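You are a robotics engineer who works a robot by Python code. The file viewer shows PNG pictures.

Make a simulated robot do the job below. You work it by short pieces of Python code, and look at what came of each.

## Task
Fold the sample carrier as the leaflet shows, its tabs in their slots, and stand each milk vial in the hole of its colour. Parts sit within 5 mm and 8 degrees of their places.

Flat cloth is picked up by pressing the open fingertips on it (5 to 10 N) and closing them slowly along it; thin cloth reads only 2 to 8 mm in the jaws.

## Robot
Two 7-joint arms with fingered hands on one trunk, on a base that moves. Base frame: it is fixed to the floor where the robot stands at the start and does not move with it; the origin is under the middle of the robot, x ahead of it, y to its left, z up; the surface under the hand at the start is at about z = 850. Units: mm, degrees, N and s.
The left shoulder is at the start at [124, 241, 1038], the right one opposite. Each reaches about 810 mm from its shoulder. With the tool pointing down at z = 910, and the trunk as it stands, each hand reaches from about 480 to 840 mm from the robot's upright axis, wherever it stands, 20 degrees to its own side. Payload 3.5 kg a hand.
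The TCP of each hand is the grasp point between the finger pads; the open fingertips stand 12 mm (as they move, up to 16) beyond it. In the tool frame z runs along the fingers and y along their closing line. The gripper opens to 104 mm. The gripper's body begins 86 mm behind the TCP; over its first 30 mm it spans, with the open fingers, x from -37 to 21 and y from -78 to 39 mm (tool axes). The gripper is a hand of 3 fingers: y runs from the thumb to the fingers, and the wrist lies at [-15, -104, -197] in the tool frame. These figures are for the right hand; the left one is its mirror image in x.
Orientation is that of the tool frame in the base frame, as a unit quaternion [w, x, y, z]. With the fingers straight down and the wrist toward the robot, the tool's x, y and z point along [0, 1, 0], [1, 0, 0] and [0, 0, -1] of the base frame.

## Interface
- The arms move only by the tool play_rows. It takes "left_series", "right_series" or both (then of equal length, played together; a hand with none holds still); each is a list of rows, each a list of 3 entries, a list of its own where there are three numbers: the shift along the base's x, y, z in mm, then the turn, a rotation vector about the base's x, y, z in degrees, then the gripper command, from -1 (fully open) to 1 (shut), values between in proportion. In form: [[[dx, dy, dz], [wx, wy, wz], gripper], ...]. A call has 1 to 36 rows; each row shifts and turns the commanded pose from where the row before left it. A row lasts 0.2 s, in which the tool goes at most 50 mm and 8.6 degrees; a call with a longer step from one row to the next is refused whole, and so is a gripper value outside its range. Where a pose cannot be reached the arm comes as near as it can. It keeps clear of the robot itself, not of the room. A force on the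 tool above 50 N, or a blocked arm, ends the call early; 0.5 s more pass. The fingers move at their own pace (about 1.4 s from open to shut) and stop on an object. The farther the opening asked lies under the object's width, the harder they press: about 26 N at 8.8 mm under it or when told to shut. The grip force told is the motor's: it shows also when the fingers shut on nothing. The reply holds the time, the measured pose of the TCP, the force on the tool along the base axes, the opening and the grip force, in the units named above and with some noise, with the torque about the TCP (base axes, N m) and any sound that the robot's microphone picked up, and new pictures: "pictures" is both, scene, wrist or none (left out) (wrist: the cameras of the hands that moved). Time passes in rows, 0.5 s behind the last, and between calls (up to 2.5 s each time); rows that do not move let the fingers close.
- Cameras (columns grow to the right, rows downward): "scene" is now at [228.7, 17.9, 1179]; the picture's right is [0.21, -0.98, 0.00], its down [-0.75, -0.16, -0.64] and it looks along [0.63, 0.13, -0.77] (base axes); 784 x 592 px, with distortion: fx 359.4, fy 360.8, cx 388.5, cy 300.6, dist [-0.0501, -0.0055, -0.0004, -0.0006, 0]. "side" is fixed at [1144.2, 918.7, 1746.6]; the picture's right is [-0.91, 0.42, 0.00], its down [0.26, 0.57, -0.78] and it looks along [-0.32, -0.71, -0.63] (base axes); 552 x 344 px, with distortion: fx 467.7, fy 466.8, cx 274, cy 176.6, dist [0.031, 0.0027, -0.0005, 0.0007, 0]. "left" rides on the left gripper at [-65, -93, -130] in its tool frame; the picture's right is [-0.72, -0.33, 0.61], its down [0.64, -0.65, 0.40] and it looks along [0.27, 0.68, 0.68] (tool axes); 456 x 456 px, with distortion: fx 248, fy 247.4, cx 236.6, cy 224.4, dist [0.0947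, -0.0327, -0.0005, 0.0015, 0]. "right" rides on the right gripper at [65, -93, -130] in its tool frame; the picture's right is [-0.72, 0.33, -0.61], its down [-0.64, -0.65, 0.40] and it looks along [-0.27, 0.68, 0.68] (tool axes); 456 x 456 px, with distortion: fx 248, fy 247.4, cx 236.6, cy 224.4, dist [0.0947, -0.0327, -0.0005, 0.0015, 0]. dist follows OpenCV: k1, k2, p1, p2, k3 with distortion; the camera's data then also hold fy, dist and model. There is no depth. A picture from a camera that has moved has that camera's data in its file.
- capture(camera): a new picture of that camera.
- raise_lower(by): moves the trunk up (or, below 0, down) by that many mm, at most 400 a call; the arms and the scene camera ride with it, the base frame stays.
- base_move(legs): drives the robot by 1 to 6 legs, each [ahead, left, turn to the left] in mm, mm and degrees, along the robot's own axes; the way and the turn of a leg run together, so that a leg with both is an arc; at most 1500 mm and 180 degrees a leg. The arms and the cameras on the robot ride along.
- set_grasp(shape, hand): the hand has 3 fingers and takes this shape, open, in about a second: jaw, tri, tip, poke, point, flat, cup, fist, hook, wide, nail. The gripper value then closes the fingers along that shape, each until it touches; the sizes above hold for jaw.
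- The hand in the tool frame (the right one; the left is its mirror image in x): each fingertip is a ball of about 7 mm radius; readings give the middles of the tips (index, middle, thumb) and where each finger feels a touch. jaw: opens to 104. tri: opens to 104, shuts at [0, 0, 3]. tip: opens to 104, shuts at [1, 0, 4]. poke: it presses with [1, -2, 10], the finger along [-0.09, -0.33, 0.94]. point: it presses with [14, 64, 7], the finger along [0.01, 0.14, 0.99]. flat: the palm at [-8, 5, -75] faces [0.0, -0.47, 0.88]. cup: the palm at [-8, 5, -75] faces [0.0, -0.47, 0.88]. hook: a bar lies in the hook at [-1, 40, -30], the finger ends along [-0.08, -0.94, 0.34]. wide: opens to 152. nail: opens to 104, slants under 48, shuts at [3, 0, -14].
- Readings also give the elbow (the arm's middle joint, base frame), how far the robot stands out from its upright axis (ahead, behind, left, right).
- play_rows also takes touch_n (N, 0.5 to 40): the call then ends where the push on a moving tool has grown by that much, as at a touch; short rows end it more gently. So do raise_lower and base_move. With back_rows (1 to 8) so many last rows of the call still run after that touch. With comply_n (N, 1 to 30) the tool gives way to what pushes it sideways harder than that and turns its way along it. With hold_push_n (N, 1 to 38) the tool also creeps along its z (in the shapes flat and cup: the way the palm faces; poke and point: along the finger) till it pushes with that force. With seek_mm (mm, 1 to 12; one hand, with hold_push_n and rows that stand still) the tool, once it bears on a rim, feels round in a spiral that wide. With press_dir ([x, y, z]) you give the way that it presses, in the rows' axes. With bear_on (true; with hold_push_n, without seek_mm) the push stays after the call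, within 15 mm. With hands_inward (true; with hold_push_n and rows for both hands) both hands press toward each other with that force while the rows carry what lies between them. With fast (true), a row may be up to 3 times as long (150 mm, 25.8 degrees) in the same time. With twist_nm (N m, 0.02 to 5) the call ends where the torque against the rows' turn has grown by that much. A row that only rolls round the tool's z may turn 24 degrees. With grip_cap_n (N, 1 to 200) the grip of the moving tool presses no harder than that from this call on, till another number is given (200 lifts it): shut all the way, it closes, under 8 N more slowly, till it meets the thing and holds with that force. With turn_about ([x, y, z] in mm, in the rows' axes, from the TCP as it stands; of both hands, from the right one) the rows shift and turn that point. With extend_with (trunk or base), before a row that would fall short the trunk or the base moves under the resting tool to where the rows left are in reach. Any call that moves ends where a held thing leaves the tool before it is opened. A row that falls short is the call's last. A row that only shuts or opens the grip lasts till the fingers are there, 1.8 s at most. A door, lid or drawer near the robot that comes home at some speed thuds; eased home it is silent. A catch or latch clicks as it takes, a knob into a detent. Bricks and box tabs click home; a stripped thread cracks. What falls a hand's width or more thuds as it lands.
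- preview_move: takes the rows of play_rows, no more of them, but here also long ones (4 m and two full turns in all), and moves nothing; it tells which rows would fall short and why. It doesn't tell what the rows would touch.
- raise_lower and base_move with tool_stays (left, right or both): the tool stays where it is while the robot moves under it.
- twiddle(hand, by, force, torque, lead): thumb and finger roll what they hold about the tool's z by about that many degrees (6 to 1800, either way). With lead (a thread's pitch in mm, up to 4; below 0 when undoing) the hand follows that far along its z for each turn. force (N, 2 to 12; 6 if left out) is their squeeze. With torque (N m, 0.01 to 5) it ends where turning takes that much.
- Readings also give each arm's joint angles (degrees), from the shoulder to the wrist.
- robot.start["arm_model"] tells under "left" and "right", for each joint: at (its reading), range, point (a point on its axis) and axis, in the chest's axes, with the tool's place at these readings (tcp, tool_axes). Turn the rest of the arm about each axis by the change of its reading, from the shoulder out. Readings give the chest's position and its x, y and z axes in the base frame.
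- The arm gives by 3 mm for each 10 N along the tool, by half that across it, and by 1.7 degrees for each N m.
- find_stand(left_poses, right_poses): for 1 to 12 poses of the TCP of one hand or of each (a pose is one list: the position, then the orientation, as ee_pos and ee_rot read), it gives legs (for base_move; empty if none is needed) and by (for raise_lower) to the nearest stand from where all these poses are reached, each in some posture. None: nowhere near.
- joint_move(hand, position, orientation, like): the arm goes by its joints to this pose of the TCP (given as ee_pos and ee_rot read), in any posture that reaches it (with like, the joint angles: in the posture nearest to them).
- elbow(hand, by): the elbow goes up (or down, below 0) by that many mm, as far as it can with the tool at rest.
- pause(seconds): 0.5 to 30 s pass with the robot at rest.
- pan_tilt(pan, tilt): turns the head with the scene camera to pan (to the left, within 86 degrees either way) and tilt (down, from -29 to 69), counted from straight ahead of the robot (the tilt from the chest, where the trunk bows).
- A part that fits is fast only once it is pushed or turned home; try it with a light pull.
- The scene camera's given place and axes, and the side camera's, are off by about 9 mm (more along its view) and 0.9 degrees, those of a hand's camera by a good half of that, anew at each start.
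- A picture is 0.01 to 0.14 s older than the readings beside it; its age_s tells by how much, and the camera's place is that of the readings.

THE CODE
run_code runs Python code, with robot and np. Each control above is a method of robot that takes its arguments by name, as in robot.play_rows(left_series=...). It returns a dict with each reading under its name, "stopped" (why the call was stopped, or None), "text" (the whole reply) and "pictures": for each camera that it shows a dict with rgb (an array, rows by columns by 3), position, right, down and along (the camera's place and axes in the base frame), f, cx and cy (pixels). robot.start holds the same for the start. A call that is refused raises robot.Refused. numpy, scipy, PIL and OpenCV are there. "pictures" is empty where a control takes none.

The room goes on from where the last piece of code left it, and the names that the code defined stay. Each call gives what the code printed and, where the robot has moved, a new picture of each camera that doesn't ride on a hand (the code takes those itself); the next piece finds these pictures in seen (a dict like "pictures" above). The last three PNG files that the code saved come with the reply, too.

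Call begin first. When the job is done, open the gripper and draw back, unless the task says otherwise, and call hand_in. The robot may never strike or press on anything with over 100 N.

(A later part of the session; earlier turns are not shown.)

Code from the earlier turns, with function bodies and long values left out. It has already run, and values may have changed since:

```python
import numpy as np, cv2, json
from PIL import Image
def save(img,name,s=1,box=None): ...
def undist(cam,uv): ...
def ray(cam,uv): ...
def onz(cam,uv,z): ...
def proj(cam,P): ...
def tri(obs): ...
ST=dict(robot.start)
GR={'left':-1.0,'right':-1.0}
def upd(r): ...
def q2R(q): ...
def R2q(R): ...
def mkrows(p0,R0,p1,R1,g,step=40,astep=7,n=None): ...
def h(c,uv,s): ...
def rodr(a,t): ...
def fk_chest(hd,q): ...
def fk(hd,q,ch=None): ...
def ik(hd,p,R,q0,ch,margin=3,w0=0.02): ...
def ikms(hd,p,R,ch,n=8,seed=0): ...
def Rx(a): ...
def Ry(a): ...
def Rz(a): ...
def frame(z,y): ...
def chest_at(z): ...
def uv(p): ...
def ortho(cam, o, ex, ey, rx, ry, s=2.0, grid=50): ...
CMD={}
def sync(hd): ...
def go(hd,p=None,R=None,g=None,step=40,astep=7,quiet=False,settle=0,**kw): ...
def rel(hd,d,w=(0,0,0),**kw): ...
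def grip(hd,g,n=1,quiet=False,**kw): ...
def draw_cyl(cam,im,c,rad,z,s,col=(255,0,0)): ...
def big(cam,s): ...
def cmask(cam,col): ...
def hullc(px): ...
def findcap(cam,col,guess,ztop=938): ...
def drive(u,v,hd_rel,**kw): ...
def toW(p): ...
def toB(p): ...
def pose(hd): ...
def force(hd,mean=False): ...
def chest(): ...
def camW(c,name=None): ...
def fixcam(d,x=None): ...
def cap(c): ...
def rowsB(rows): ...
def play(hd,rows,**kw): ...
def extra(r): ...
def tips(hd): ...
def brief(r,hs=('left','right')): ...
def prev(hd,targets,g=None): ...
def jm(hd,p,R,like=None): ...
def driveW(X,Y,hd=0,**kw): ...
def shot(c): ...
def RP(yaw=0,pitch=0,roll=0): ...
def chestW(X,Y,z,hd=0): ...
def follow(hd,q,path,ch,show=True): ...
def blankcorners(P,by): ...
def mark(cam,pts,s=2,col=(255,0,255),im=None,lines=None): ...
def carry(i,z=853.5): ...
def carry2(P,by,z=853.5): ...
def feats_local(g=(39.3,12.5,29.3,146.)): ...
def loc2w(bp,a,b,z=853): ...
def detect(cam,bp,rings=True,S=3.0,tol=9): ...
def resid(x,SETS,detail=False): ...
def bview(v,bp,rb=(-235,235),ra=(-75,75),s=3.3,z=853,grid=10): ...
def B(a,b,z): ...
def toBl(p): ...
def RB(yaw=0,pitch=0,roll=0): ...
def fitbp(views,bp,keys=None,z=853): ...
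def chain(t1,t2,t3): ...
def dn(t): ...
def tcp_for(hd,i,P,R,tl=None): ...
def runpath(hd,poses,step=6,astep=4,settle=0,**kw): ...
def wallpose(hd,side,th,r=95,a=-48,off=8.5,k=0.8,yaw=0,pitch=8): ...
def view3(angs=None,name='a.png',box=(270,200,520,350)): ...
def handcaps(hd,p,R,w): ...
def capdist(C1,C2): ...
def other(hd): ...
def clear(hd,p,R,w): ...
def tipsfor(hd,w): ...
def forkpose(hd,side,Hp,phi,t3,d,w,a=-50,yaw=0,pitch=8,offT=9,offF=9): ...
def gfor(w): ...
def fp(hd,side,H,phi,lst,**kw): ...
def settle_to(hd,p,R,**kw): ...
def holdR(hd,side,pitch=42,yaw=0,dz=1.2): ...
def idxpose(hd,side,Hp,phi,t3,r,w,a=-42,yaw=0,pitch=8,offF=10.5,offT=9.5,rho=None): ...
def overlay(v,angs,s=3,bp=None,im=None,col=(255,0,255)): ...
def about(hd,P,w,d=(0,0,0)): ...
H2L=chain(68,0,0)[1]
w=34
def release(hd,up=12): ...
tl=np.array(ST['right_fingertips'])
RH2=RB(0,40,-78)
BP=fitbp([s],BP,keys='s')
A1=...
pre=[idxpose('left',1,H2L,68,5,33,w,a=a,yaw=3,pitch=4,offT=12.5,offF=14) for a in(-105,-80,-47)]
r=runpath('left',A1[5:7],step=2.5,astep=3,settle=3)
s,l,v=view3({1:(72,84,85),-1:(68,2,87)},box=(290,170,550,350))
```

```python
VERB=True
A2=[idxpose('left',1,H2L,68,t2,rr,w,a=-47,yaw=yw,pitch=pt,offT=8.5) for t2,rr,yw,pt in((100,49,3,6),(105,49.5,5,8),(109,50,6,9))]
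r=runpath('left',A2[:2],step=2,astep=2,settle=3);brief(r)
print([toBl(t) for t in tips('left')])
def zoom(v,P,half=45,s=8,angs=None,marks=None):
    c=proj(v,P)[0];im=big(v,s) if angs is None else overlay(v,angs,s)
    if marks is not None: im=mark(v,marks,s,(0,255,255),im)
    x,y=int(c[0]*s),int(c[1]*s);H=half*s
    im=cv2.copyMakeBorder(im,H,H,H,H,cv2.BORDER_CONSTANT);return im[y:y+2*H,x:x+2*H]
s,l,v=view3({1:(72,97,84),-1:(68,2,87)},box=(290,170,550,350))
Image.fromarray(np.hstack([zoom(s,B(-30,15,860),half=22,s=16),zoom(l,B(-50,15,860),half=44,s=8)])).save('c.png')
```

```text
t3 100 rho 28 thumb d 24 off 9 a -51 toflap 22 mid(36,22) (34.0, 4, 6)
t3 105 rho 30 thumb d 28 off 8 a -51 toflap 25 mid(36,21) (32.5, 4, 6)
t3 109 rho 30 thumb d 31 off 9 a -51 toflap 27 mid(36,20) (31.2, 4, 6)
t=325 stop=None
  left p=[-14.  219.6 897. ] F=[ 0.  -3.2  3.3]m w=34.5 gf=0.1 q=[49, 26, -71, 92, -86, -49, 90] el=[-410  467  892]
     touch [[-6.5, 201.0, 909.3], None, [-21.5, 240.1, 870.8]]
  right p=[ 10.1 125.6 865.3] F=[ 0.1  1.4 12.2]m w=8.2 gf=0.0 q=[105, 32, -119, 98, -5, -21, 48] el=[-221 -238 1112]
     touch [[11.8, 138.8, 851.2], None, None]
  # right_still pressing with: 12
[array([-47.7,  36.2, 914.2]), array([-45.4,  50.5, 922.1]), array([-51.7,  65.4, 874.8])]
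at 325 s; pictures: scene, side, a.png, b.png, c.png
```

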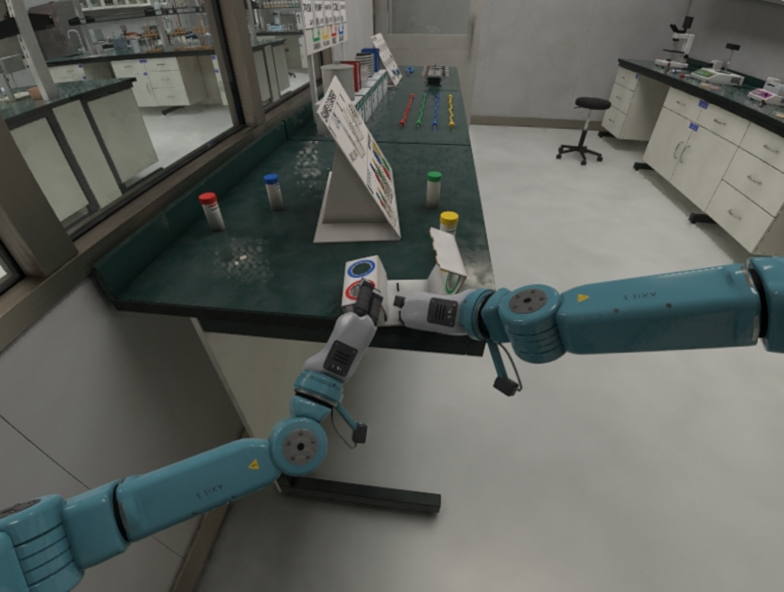

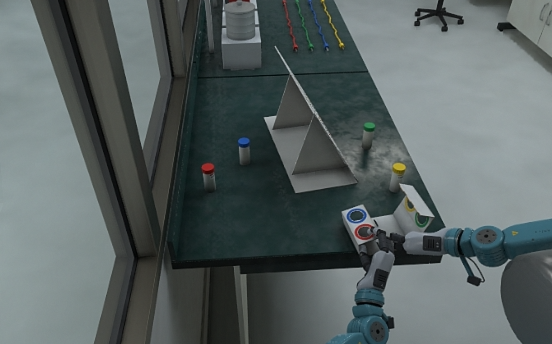

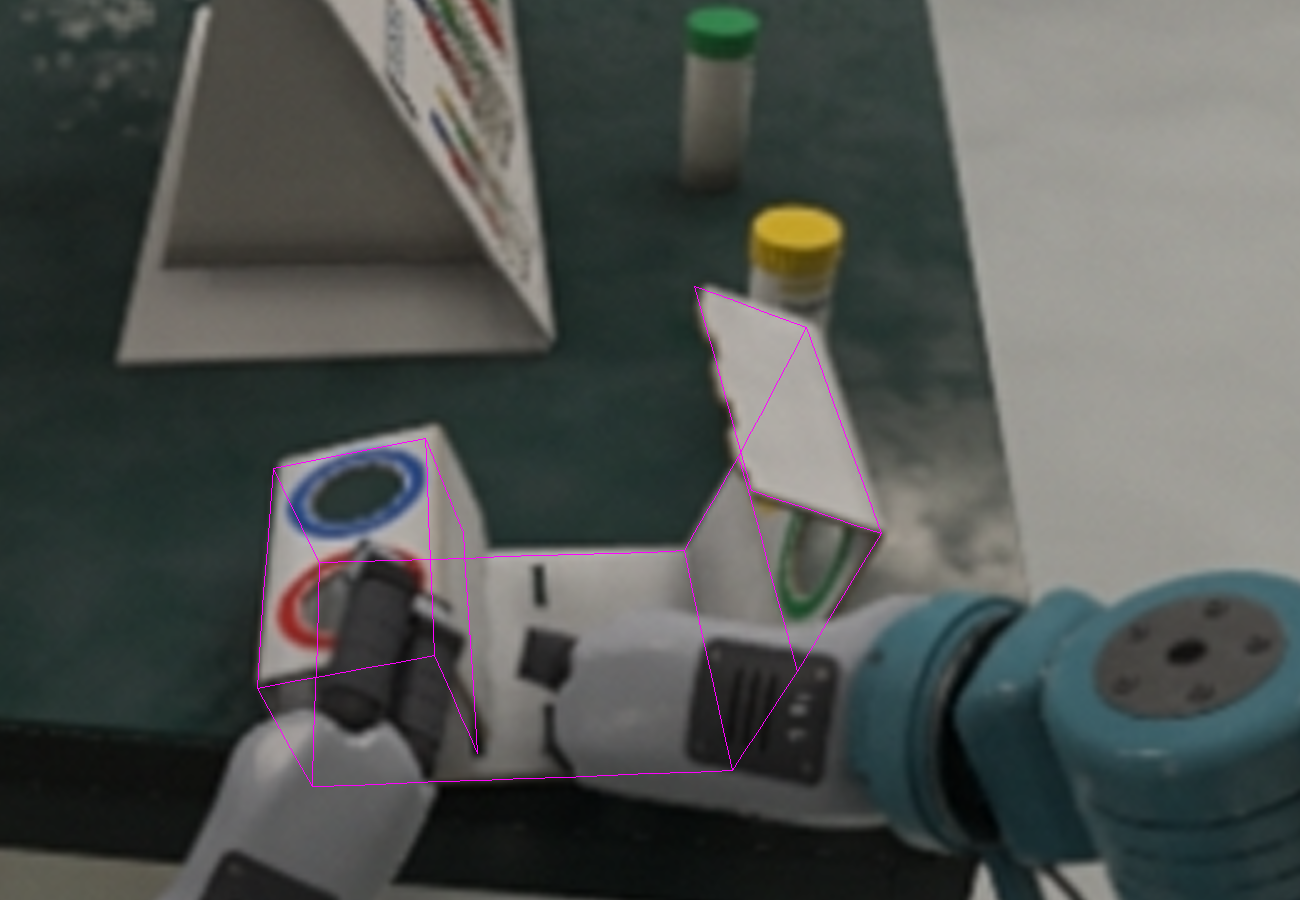

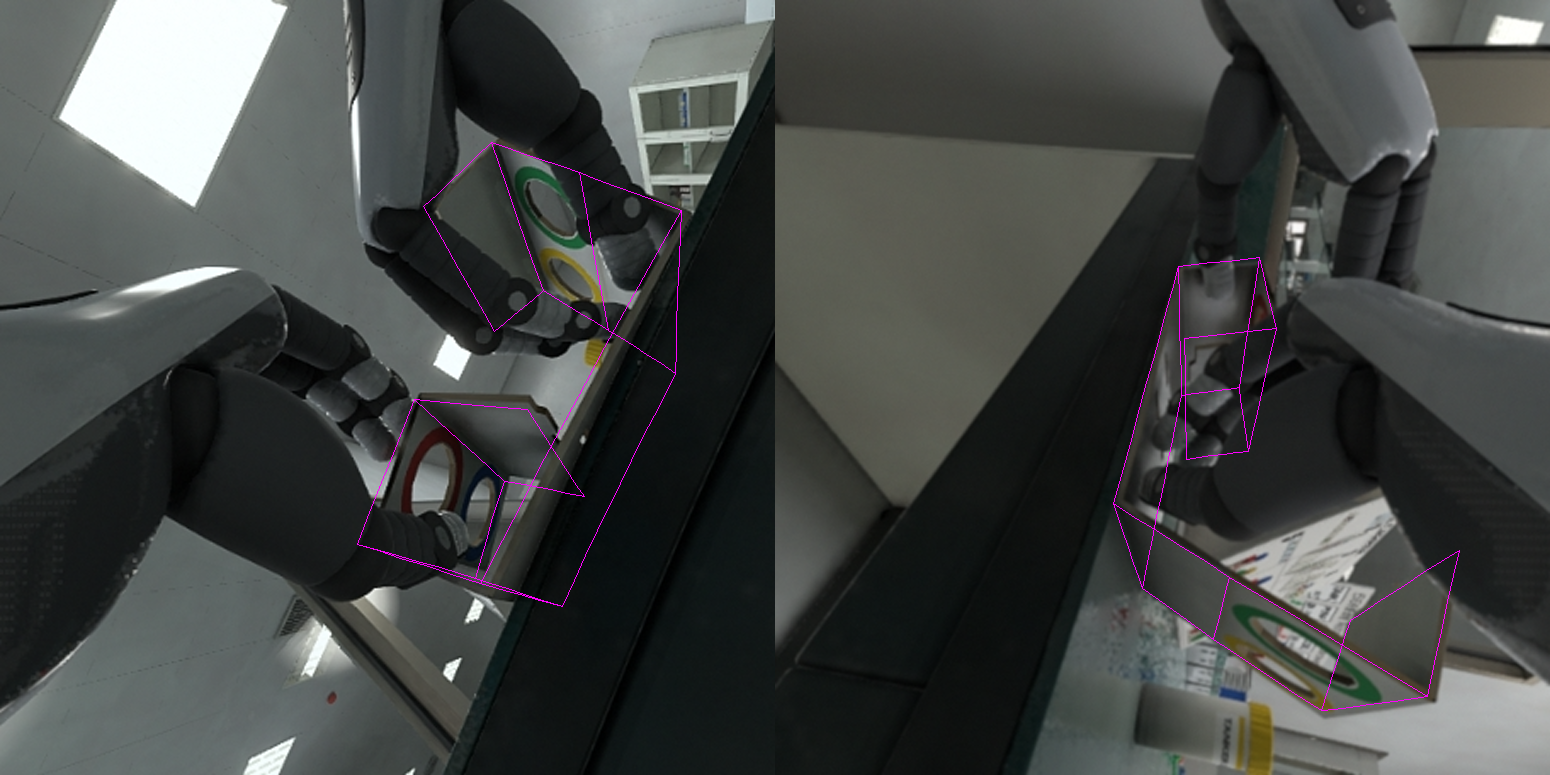

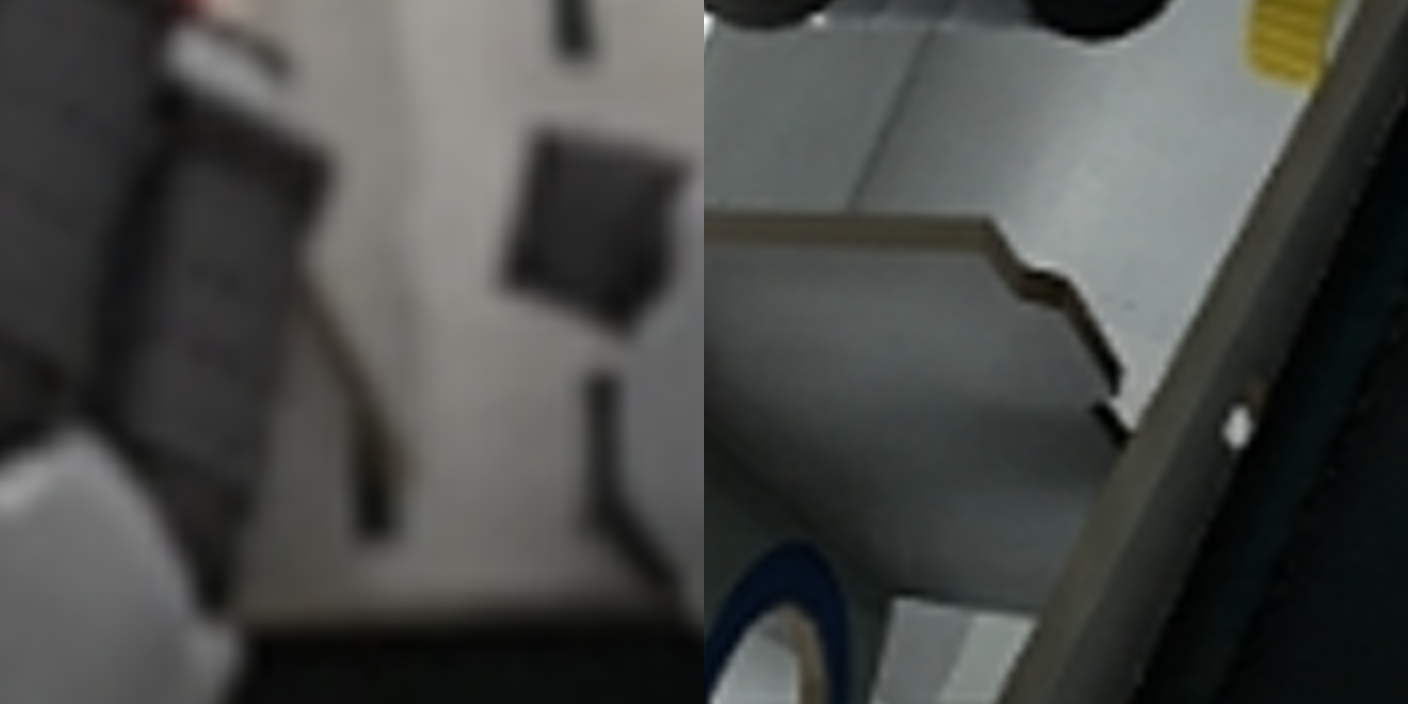

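```python
def ona(v,px,a=-60):
    o,d=ray(v,px);o2=toBl(o);d2=Rz(-BP[2])@d;return o2+d2*(a-o2[0])/d2[0]
def zpx(v,P,xy,half,s):
    c=proj(v,P)[0];x,y=int(c[0]*s),int(c[1]*s);return (np.array([x-half*s+xy[0],y-half*s+xy[1]])+0.5)/s-0.5
for xy in((992-704,218),(985-704,248)): print('left',ona(l,zpx(l,B(-50,15,860),xy,44,8)))
print('scene',ona(s,zpx(s,B(-30,15,860),(395,478),22,16)))
print('slot from below',toBl(onz(l,zpx(l,B(-50,15,860),(1238-704,427),44,8),851.5)))
print('base edge',ona(l,zpx(l,B(-50,15,860),(1125-704,445),44,8)))
def profile(v,rb=(-10,90),rz=(840,925),a=-60,s=8,side=1):
    ea,eb=Rz(BP[2])[:,0],Rz(BP[2])[:,1]
    im=ortho(v,B(a,0,0),-eb,[0,0,1],(-rb[1],-rb[0]),rz,s=s,grid=0)
    for b in range(int(np.ceil(rb[0]/10))*10,int(rb[1]),10):
        c=int(round((rb[1]-b)*s));cv2.line(im,(c,im.shape[0]),(c,im.shape[0]-12),(255,255,0),1);cv2.putText(im,str(b),(c-8,im.shape[0]-16),0,0.4,(255,255,0),1)
    for z in range(int(np.ceil(rz[0]/10))*10,int(rz[1]),10):
        c=int(round((rz[1]-z)*s));cv2.line(im,(0,c),(12,c),(255,255,0),1);cv2.putText(im,str(z),(14,c+4),0,0.4,(255,255,0),1)
    for b in(-14.3,-10.3,10.3,14.3):
        c=int(round((rb[1]-b)*s));cv2.line(im,(c,int((rz[1]-853)*s)),(c,int((rz[1]-846)*s)),(0,255,255),1)
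    return im
pa=profile(l)
r=runpath('left',A2[2:],step=1.5,astep=2,settle=3);brief(r)
r=rel('left',[0,0,-2],step=1,settle=3)
print([toBl(t) for t in tips('left')])
s=cap('scene');l=cap('left')
Image.fromarray(np.hstack([pa,profile(l)])).save('a.png')
Image.fromarray(np.hstack([zoom(s,B(-30,15,860),half=22,s=16),zoom(l,B(-50,15,860),half=44,s=8)])).save('c.png')
```

```text
left [-60.   10.  865.3]
left [-60.   12.3 864.6]
scene [-60.   12.7 870.9]
slot from below [-34.   10.7 851.5]
base edge [-60.   21.6 849.9]
t=327 stop=None
  left p=[-13.5 218.5 892.7] F=[-0.8 -2.9  3.1]m w=33.5 gf=0.0 q=[49, 26, -71, 92, -86, -48, 91] el=[-406  474  890]
     touch [[-5.3, 201.6, 903.1], None, [-21.9, 238.7, 867.3]]
  right p=[  9.8 125.6 865.3] F=[-0.   1.3 12.3]m w=7.8 gf=0.1 q=[105, 32, -119, 98, -5, -21, 48] el=[-221 -238 1112]
     touch [[12.1, 138.8, 851.9], None, None]
  # right_still pressing with: 12
t=328 stop=None
  left p=[-13.2 219.2 891.3] F=[-1.1 -3.1  3. ]m w=33.7 gf=0.0 q=[49, 26, -71, 92, -86, -48, 92] el=[-407  473  892]
     touch [[-5.2, 202.5, 902.8], None, [-20.9, 240.4, 865.9]]
  # right_still pressing with: 12
[array([-47. ,  35.5, 908.5]), array([-44.3,  49.8, 916.3]), array([-50.6,  65.7, 869.9])]
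at 328 s; pictures: scene, side, a.png, c.png
```

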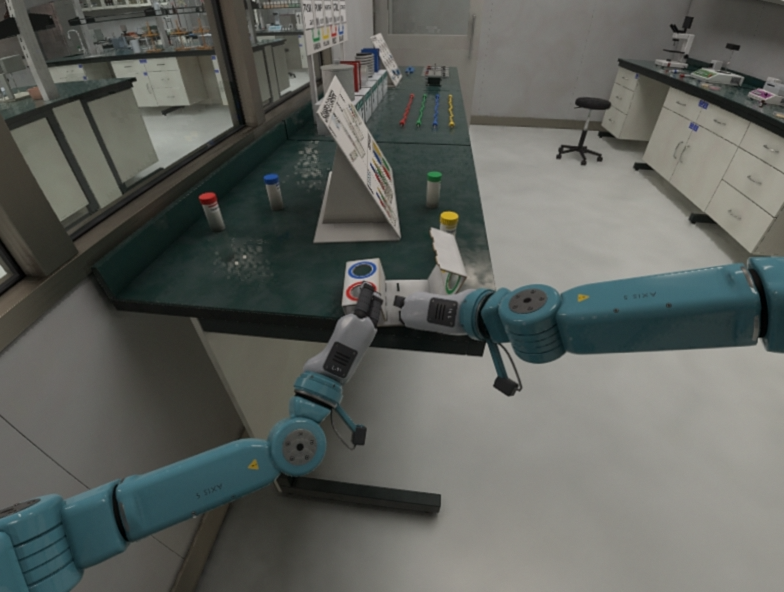

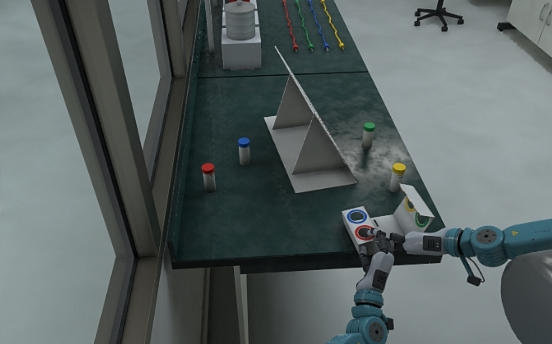

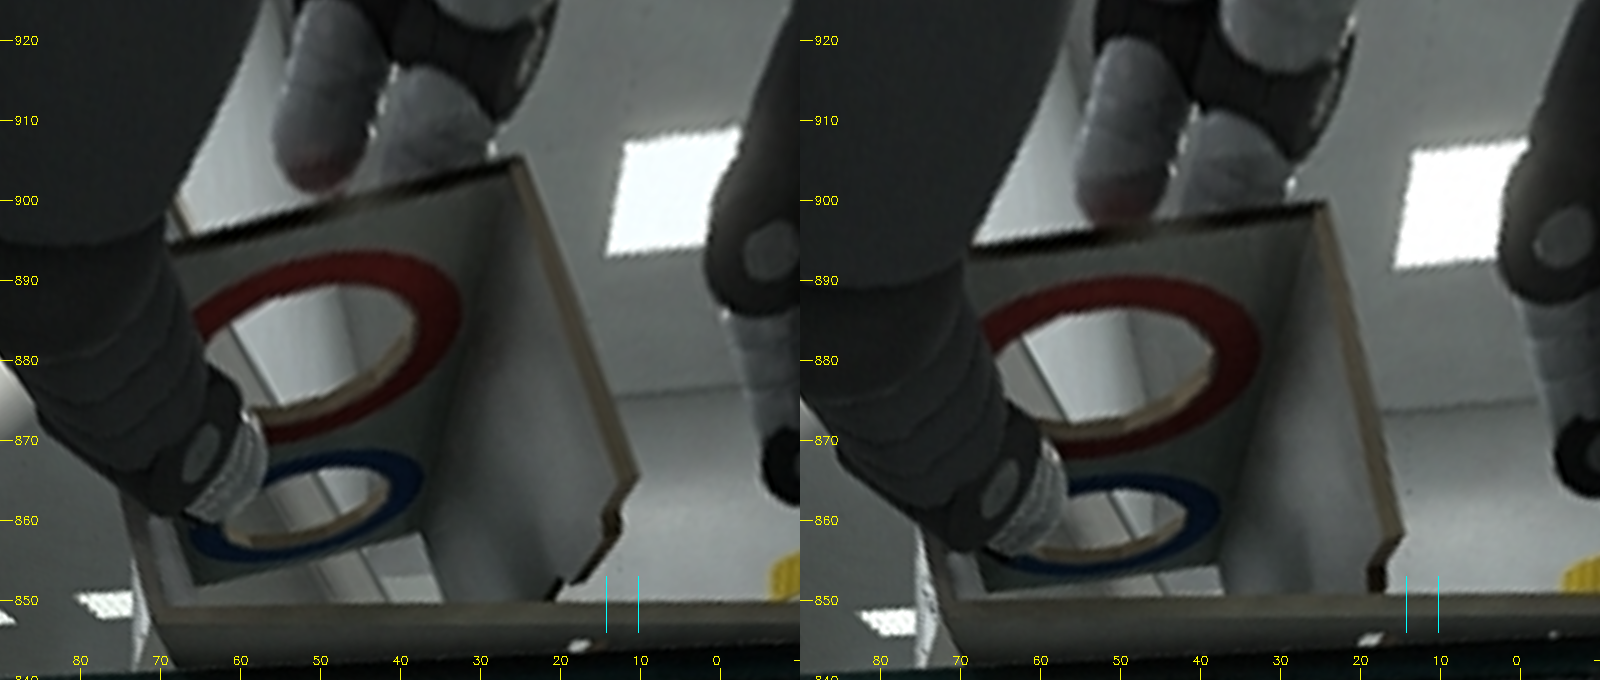

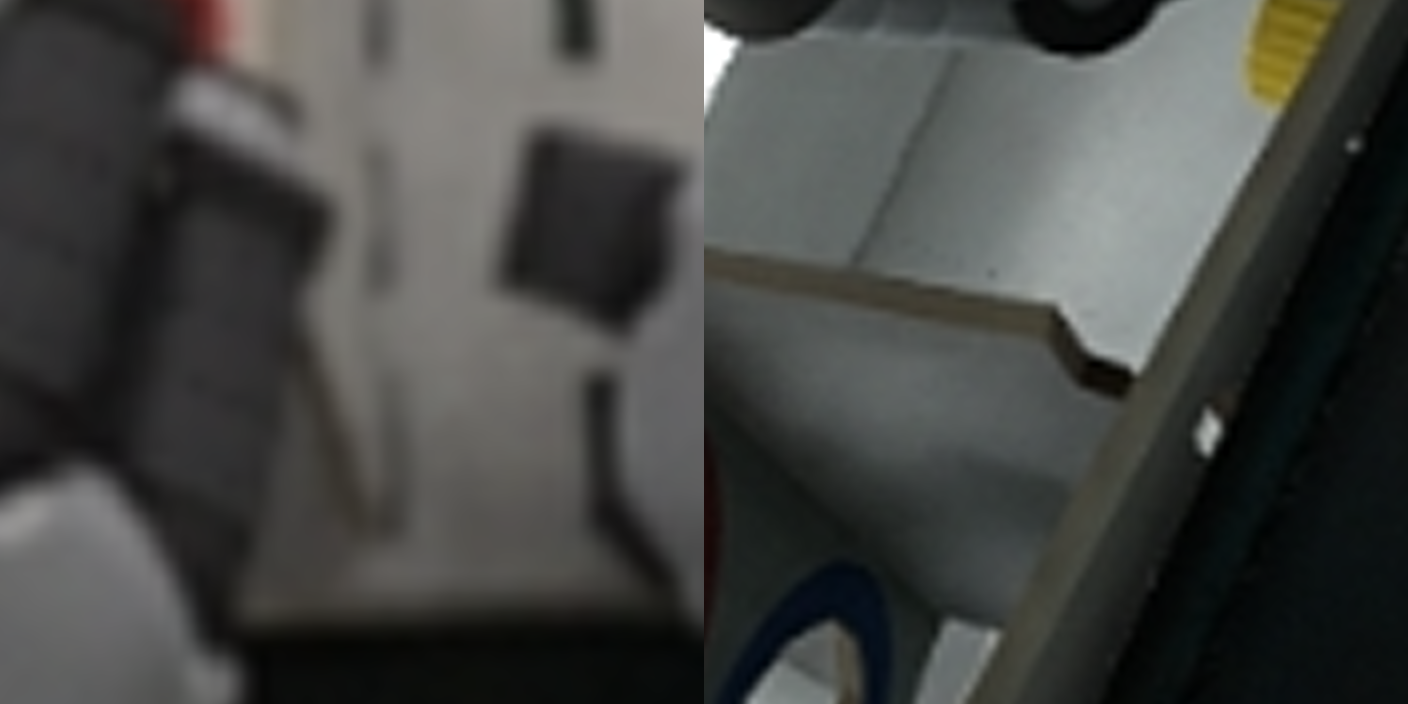

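```python
import inspect
s,l,v=view3({1:(72,101,84),-1:(68,2,87)},box=(290,170,550,350))
print([ (hd,toBl(tips(hd)[0]).round(1),toBl(tips(hd)[1]).round(1),toBl(tips(hd)[2]).round(1)) for hd in('left','right')])
Image.fromarray(big(s,1.6)).save('c.png')
print(chain(72,101,84))
print(GR, CMD['left'][0], pose('left')[0])
```

```text
[('left', array([-47. ,  35.5, 908.5]), array([-44.3,  49.8, 916.3]), array([-50.6,  65.7, 869.9])), ('right', array([-45.7, -31.1, 860. ]), array([-35. , -35.4, 873. ]), array([-46. , -53.7, 861.6]))]
[array([ 69.5, 851.5]), array([ 83.7, 895.2]), array([ 27.3, 902.2]), array([ 17.4, 859.1])]
{'left': 0.34615384615384615, 'right': 0.8653846153846154} [-13.6 221.2 888. ] [-13.2 219.2 891.3]
at 328 s; pictures: a.png, b.png, c.png
```

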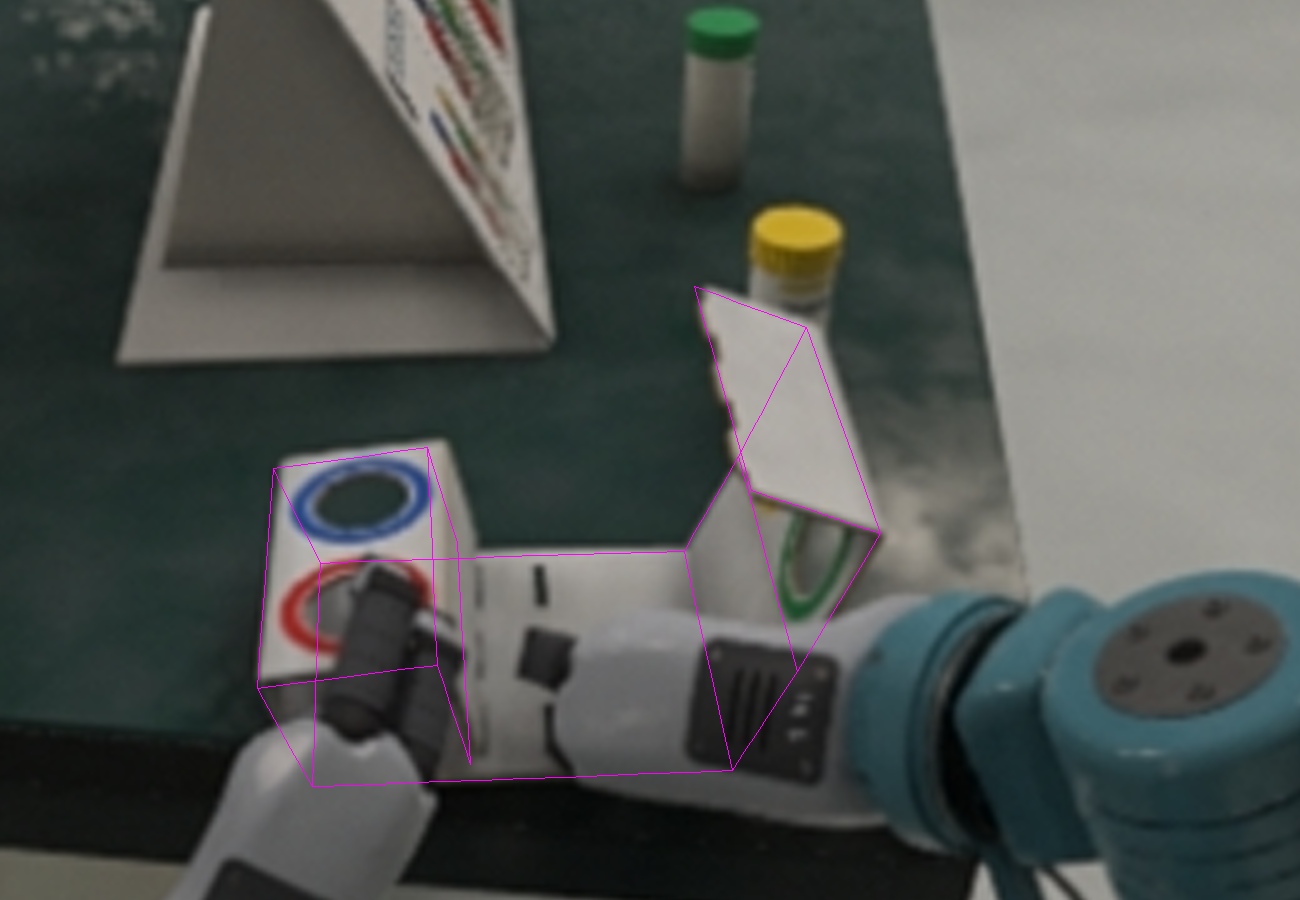

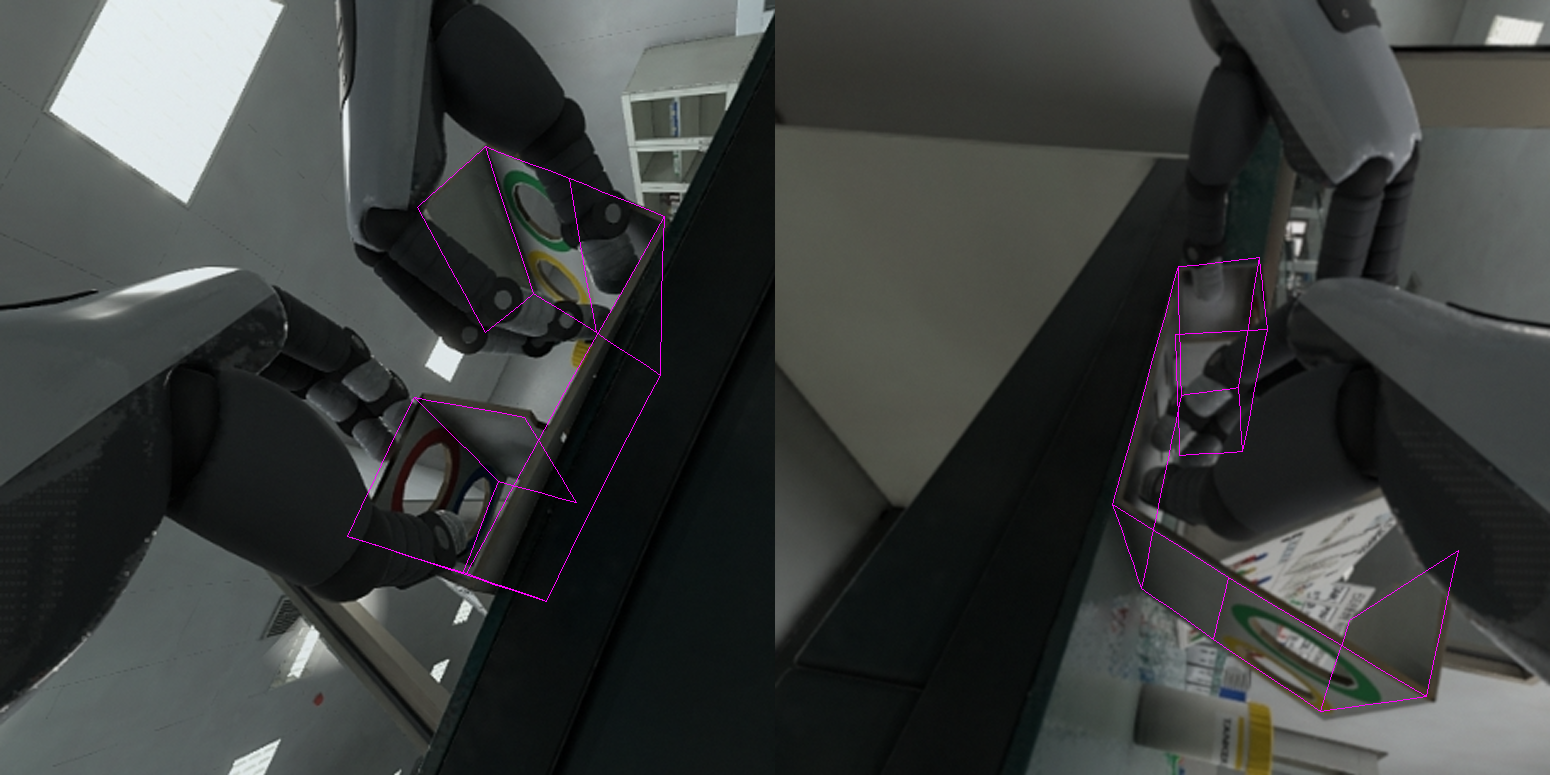

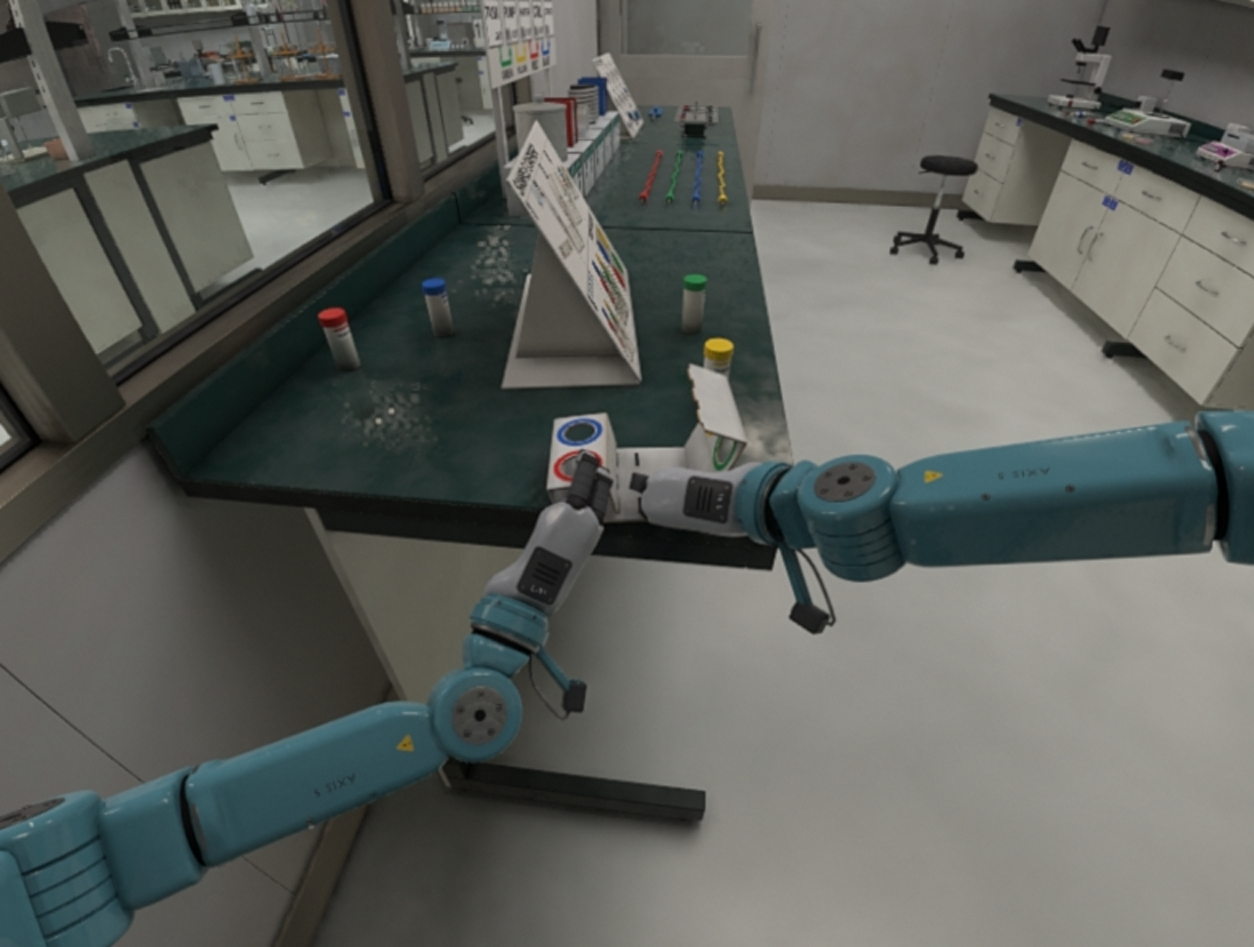

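```python
ea,eb=Rz(BP[2])[:,0],Rz(BP[2])[:,1]
def look_l(name='c.png',rb=(-10,95),rz=(840,925)):
    l=cap('left');v=cap('right');s=cap('scene')
    P=profile(l,rb,rz,s=7)
    S=big(s,7)[250*7:335*7,330*7:430*7]
    Image.fromarray(np.hstack([P,S[:P.shape[0]]])).save(name)
    return s,l,v
look_l('a.png')
r=rel('left',-1.0*eb+[0,0,-2],step=1,settle=3)
print([toBl(t).round(1) for t in tips('left')])
s,l,v=look_l('b.png')
```

```text
t=329 stop=None
  left p=[-14.  218.1 888.7] F=[-0.1 -1.9  2.6]m w=32.8 gf=0.0 q=[49, 26, -71, 92, -86, -48, 92] el=[-404  472  890]
     touch [[-5.3, 200.6, 900.1], None, [-22.3, 239.0, 863.3]]
  # right_still pressing with: 12
[array([-47.9,  34.6, 905.8]), array([-45.3,  48.8, 913.7]), array([-52.2,  65.5, 866.2])]
at 329 s; pictures: scene, side, a.png, b.png
```

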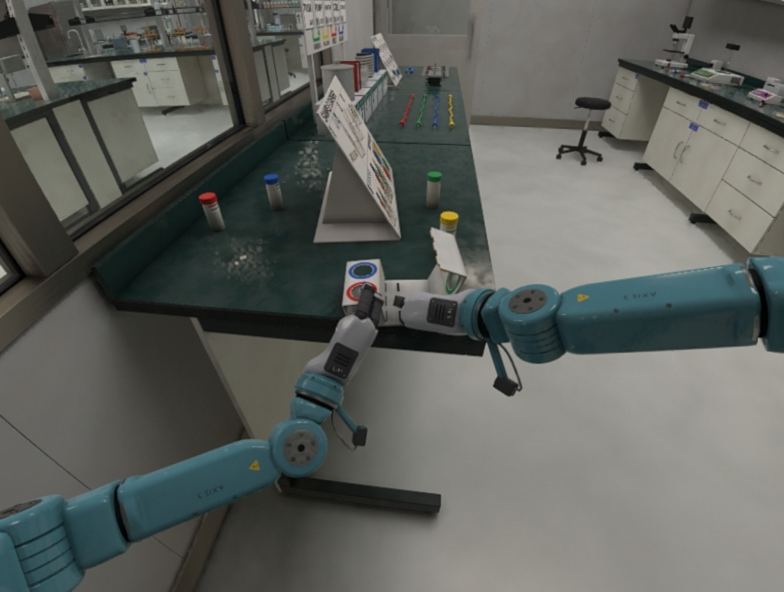

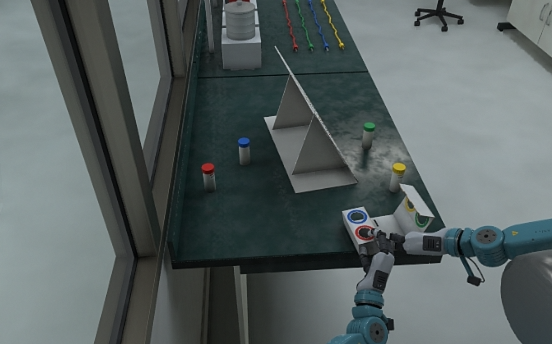

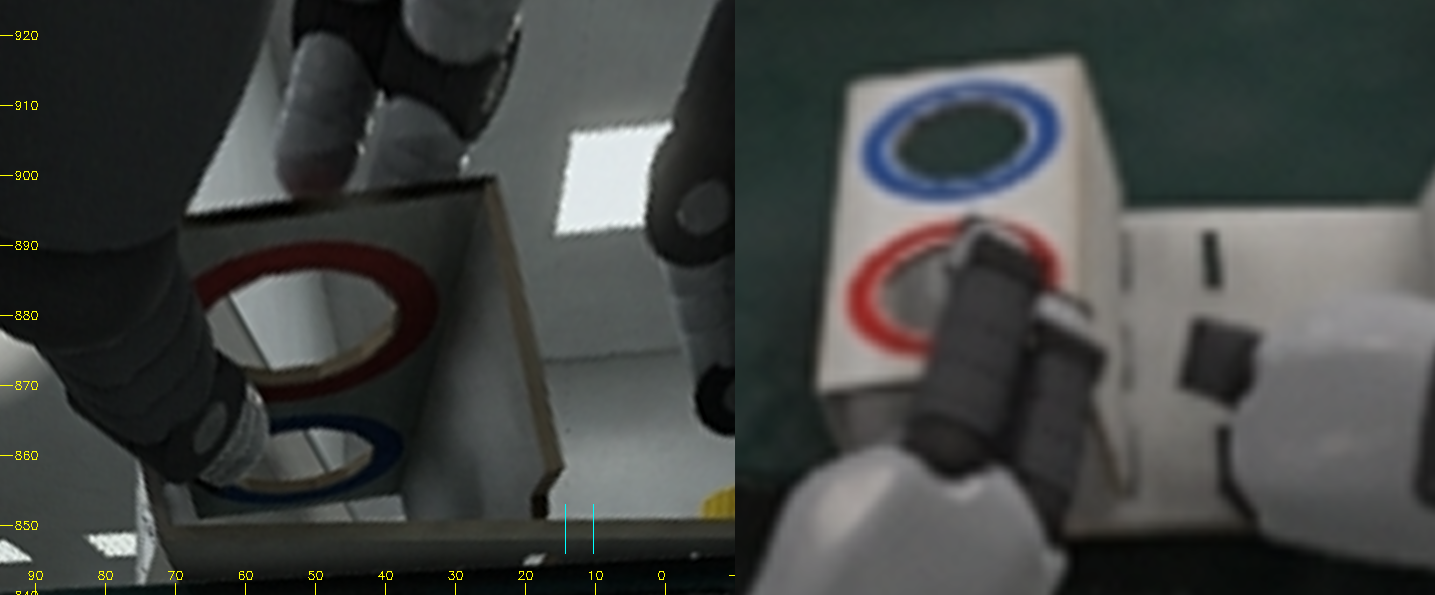

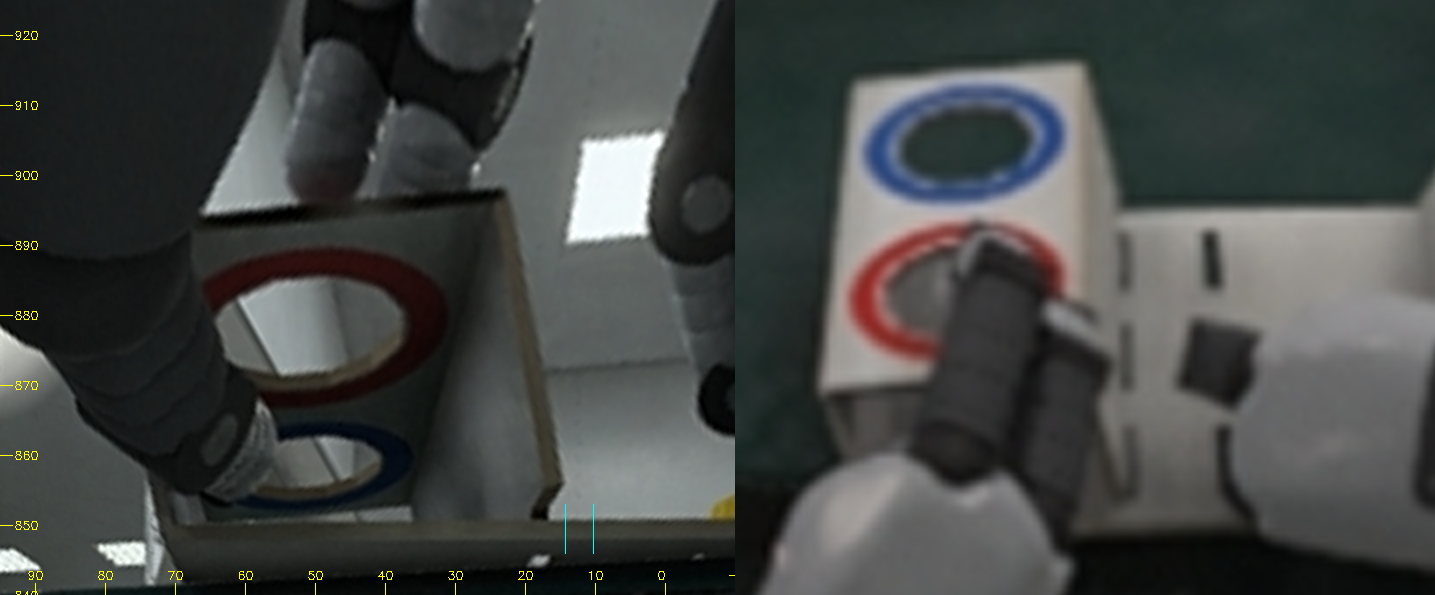

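```python
r=rel('left',-2.0*eb+[0,0,-0.5],step=1,settle=3)
print([toBl(t).round(1) for t in tips('left')])
s,l,v=look_l('a.png')
```

```text
t=331 stop=None
  left p=[-13.4 216.3 886.6] F=[-0.1 -0.5  3. ]m w=33.4 gf=0.0 q=[49, 26, -71, 91, -86, -48, 92] el=[-405  469  890]
     touch [[-5.8, 199.8, 899.1], None, None]
  # right_still pressing with: 12
[array([-48. ,  32.9, 904.1]), array([-45.6,  49. , 911.2]), array([-52.9,  59.4, 869. ])]
at 331 s; pictures: scene, side, a.png
```

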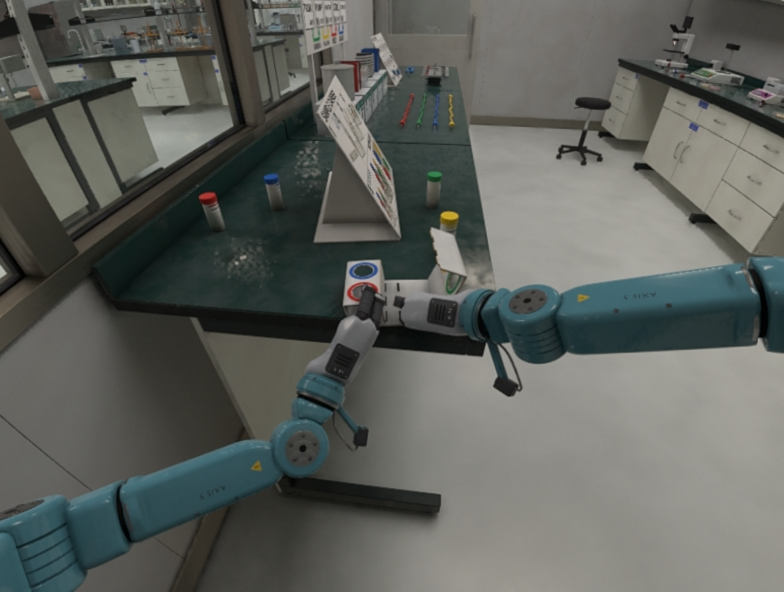

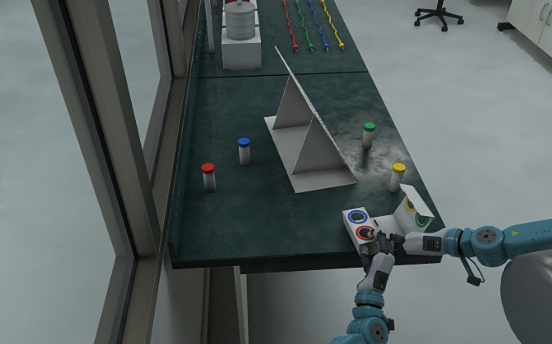

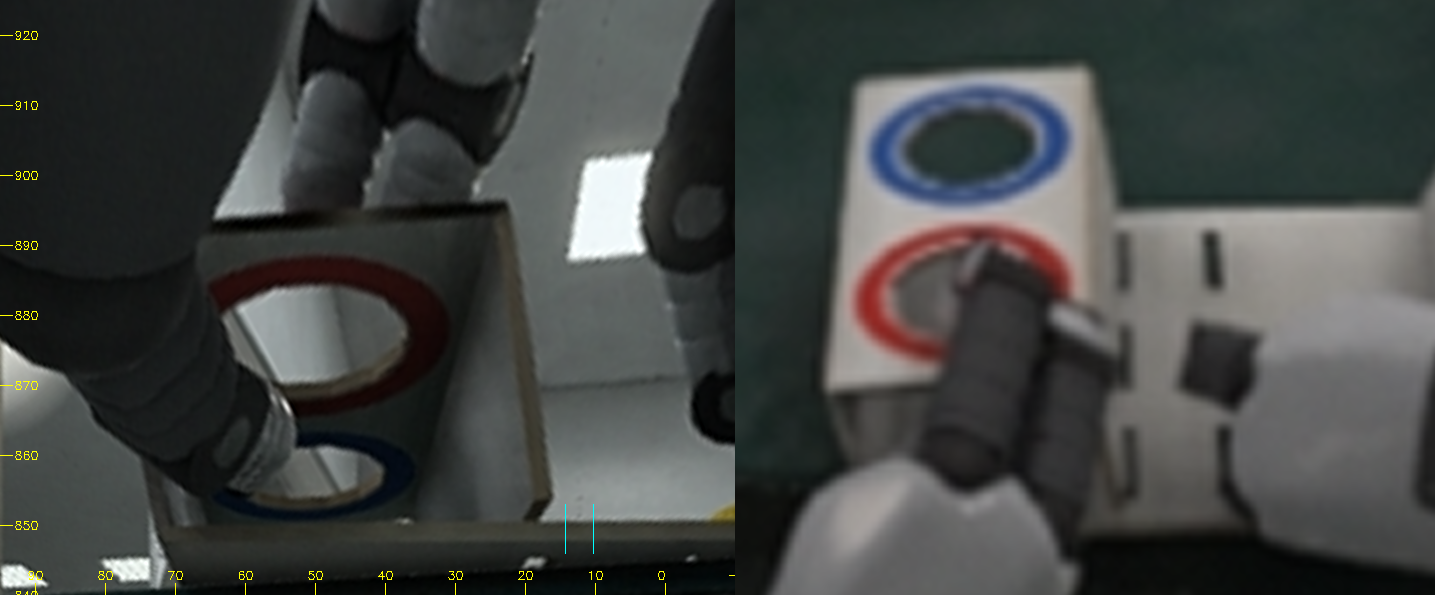

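```python
r=rel('left',-3.0*eb+[0,0,0.3],step=0.75,settle=3)
print([toBl(t).round(1) for t in tips('left')])
s,l,v=look_l('a.png')
```

```text
t=333 stop=None
  left p=[-11.2 212.7 887.8] F=[-0.2  0.4  2.6]m w=32.5 gf=0.0 q=[49, 25, -71, 91, -86, -48, 92] el=[-403  468  890]
     touch [[-3.1, 195.9, 900.1], None, None]
  # right_still pressing with: 12
[array([-46.6,  28.8, 904.7]), array([-43.3,  42.9, 913. ]), array([-50.6,  58.2, 866. ])]
at 333 s; pictures: scene, side, a.png
```

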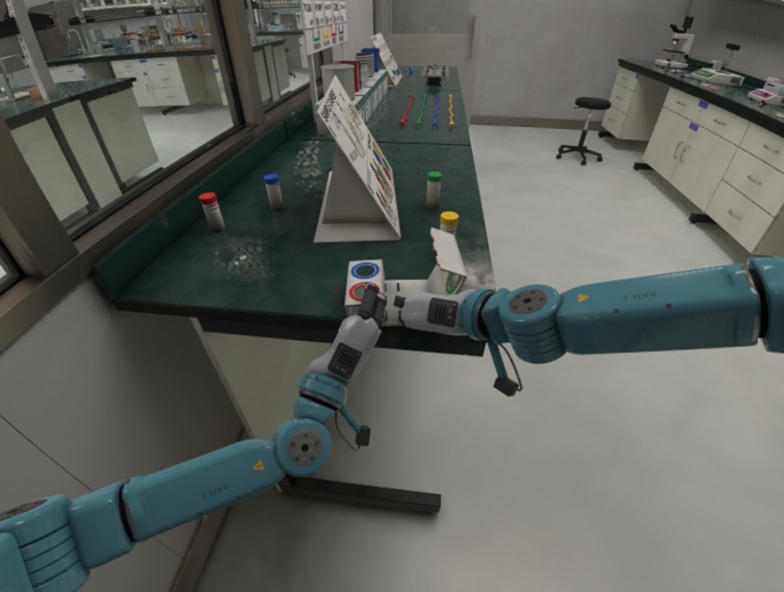

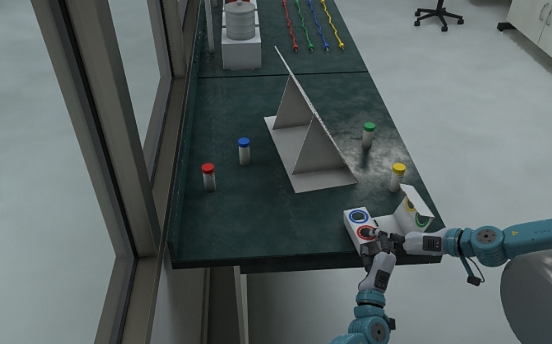

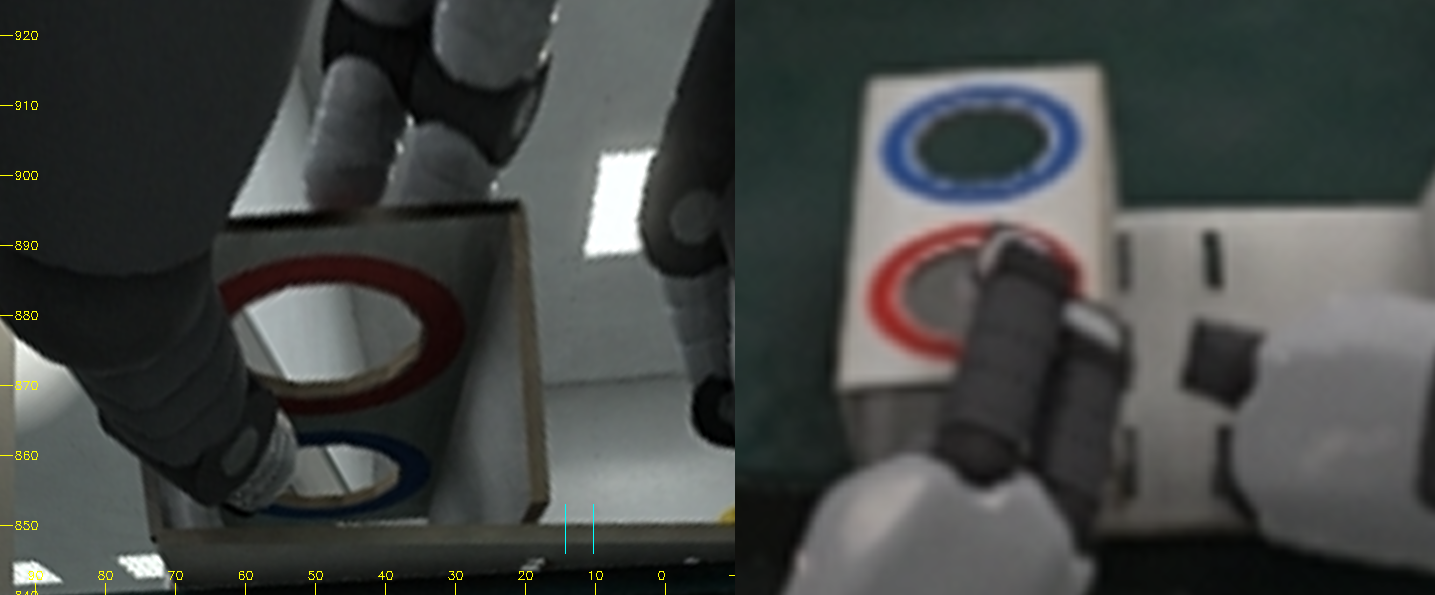

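```python
r=rel('left',-0.5*eb+[0,0,2.0],step=0.75,settle=3)
print([toBl(t).round(1) for t in tips('left')])
s,l,v=look_l('a.png')
```

```text
t=334 stop=None
  left p=[-12.2 212.6 888.5] F=[0.4 0.3 1.5]m w=32.5 gf=0.2 q=[49, 25, -71, 91, -86, -48, 91] el=[-403  468  890]
     touch [[-3.7, 197.2, 899.0], None, None]
  # right_still pressing with: 12
[array([-48. ,  29.1, 904.1]), array([-44.3,  43. , 913.7]), array([-51.7,  58.3, 866.7])]
at 334 s; pictures: scene, side, a.png
```

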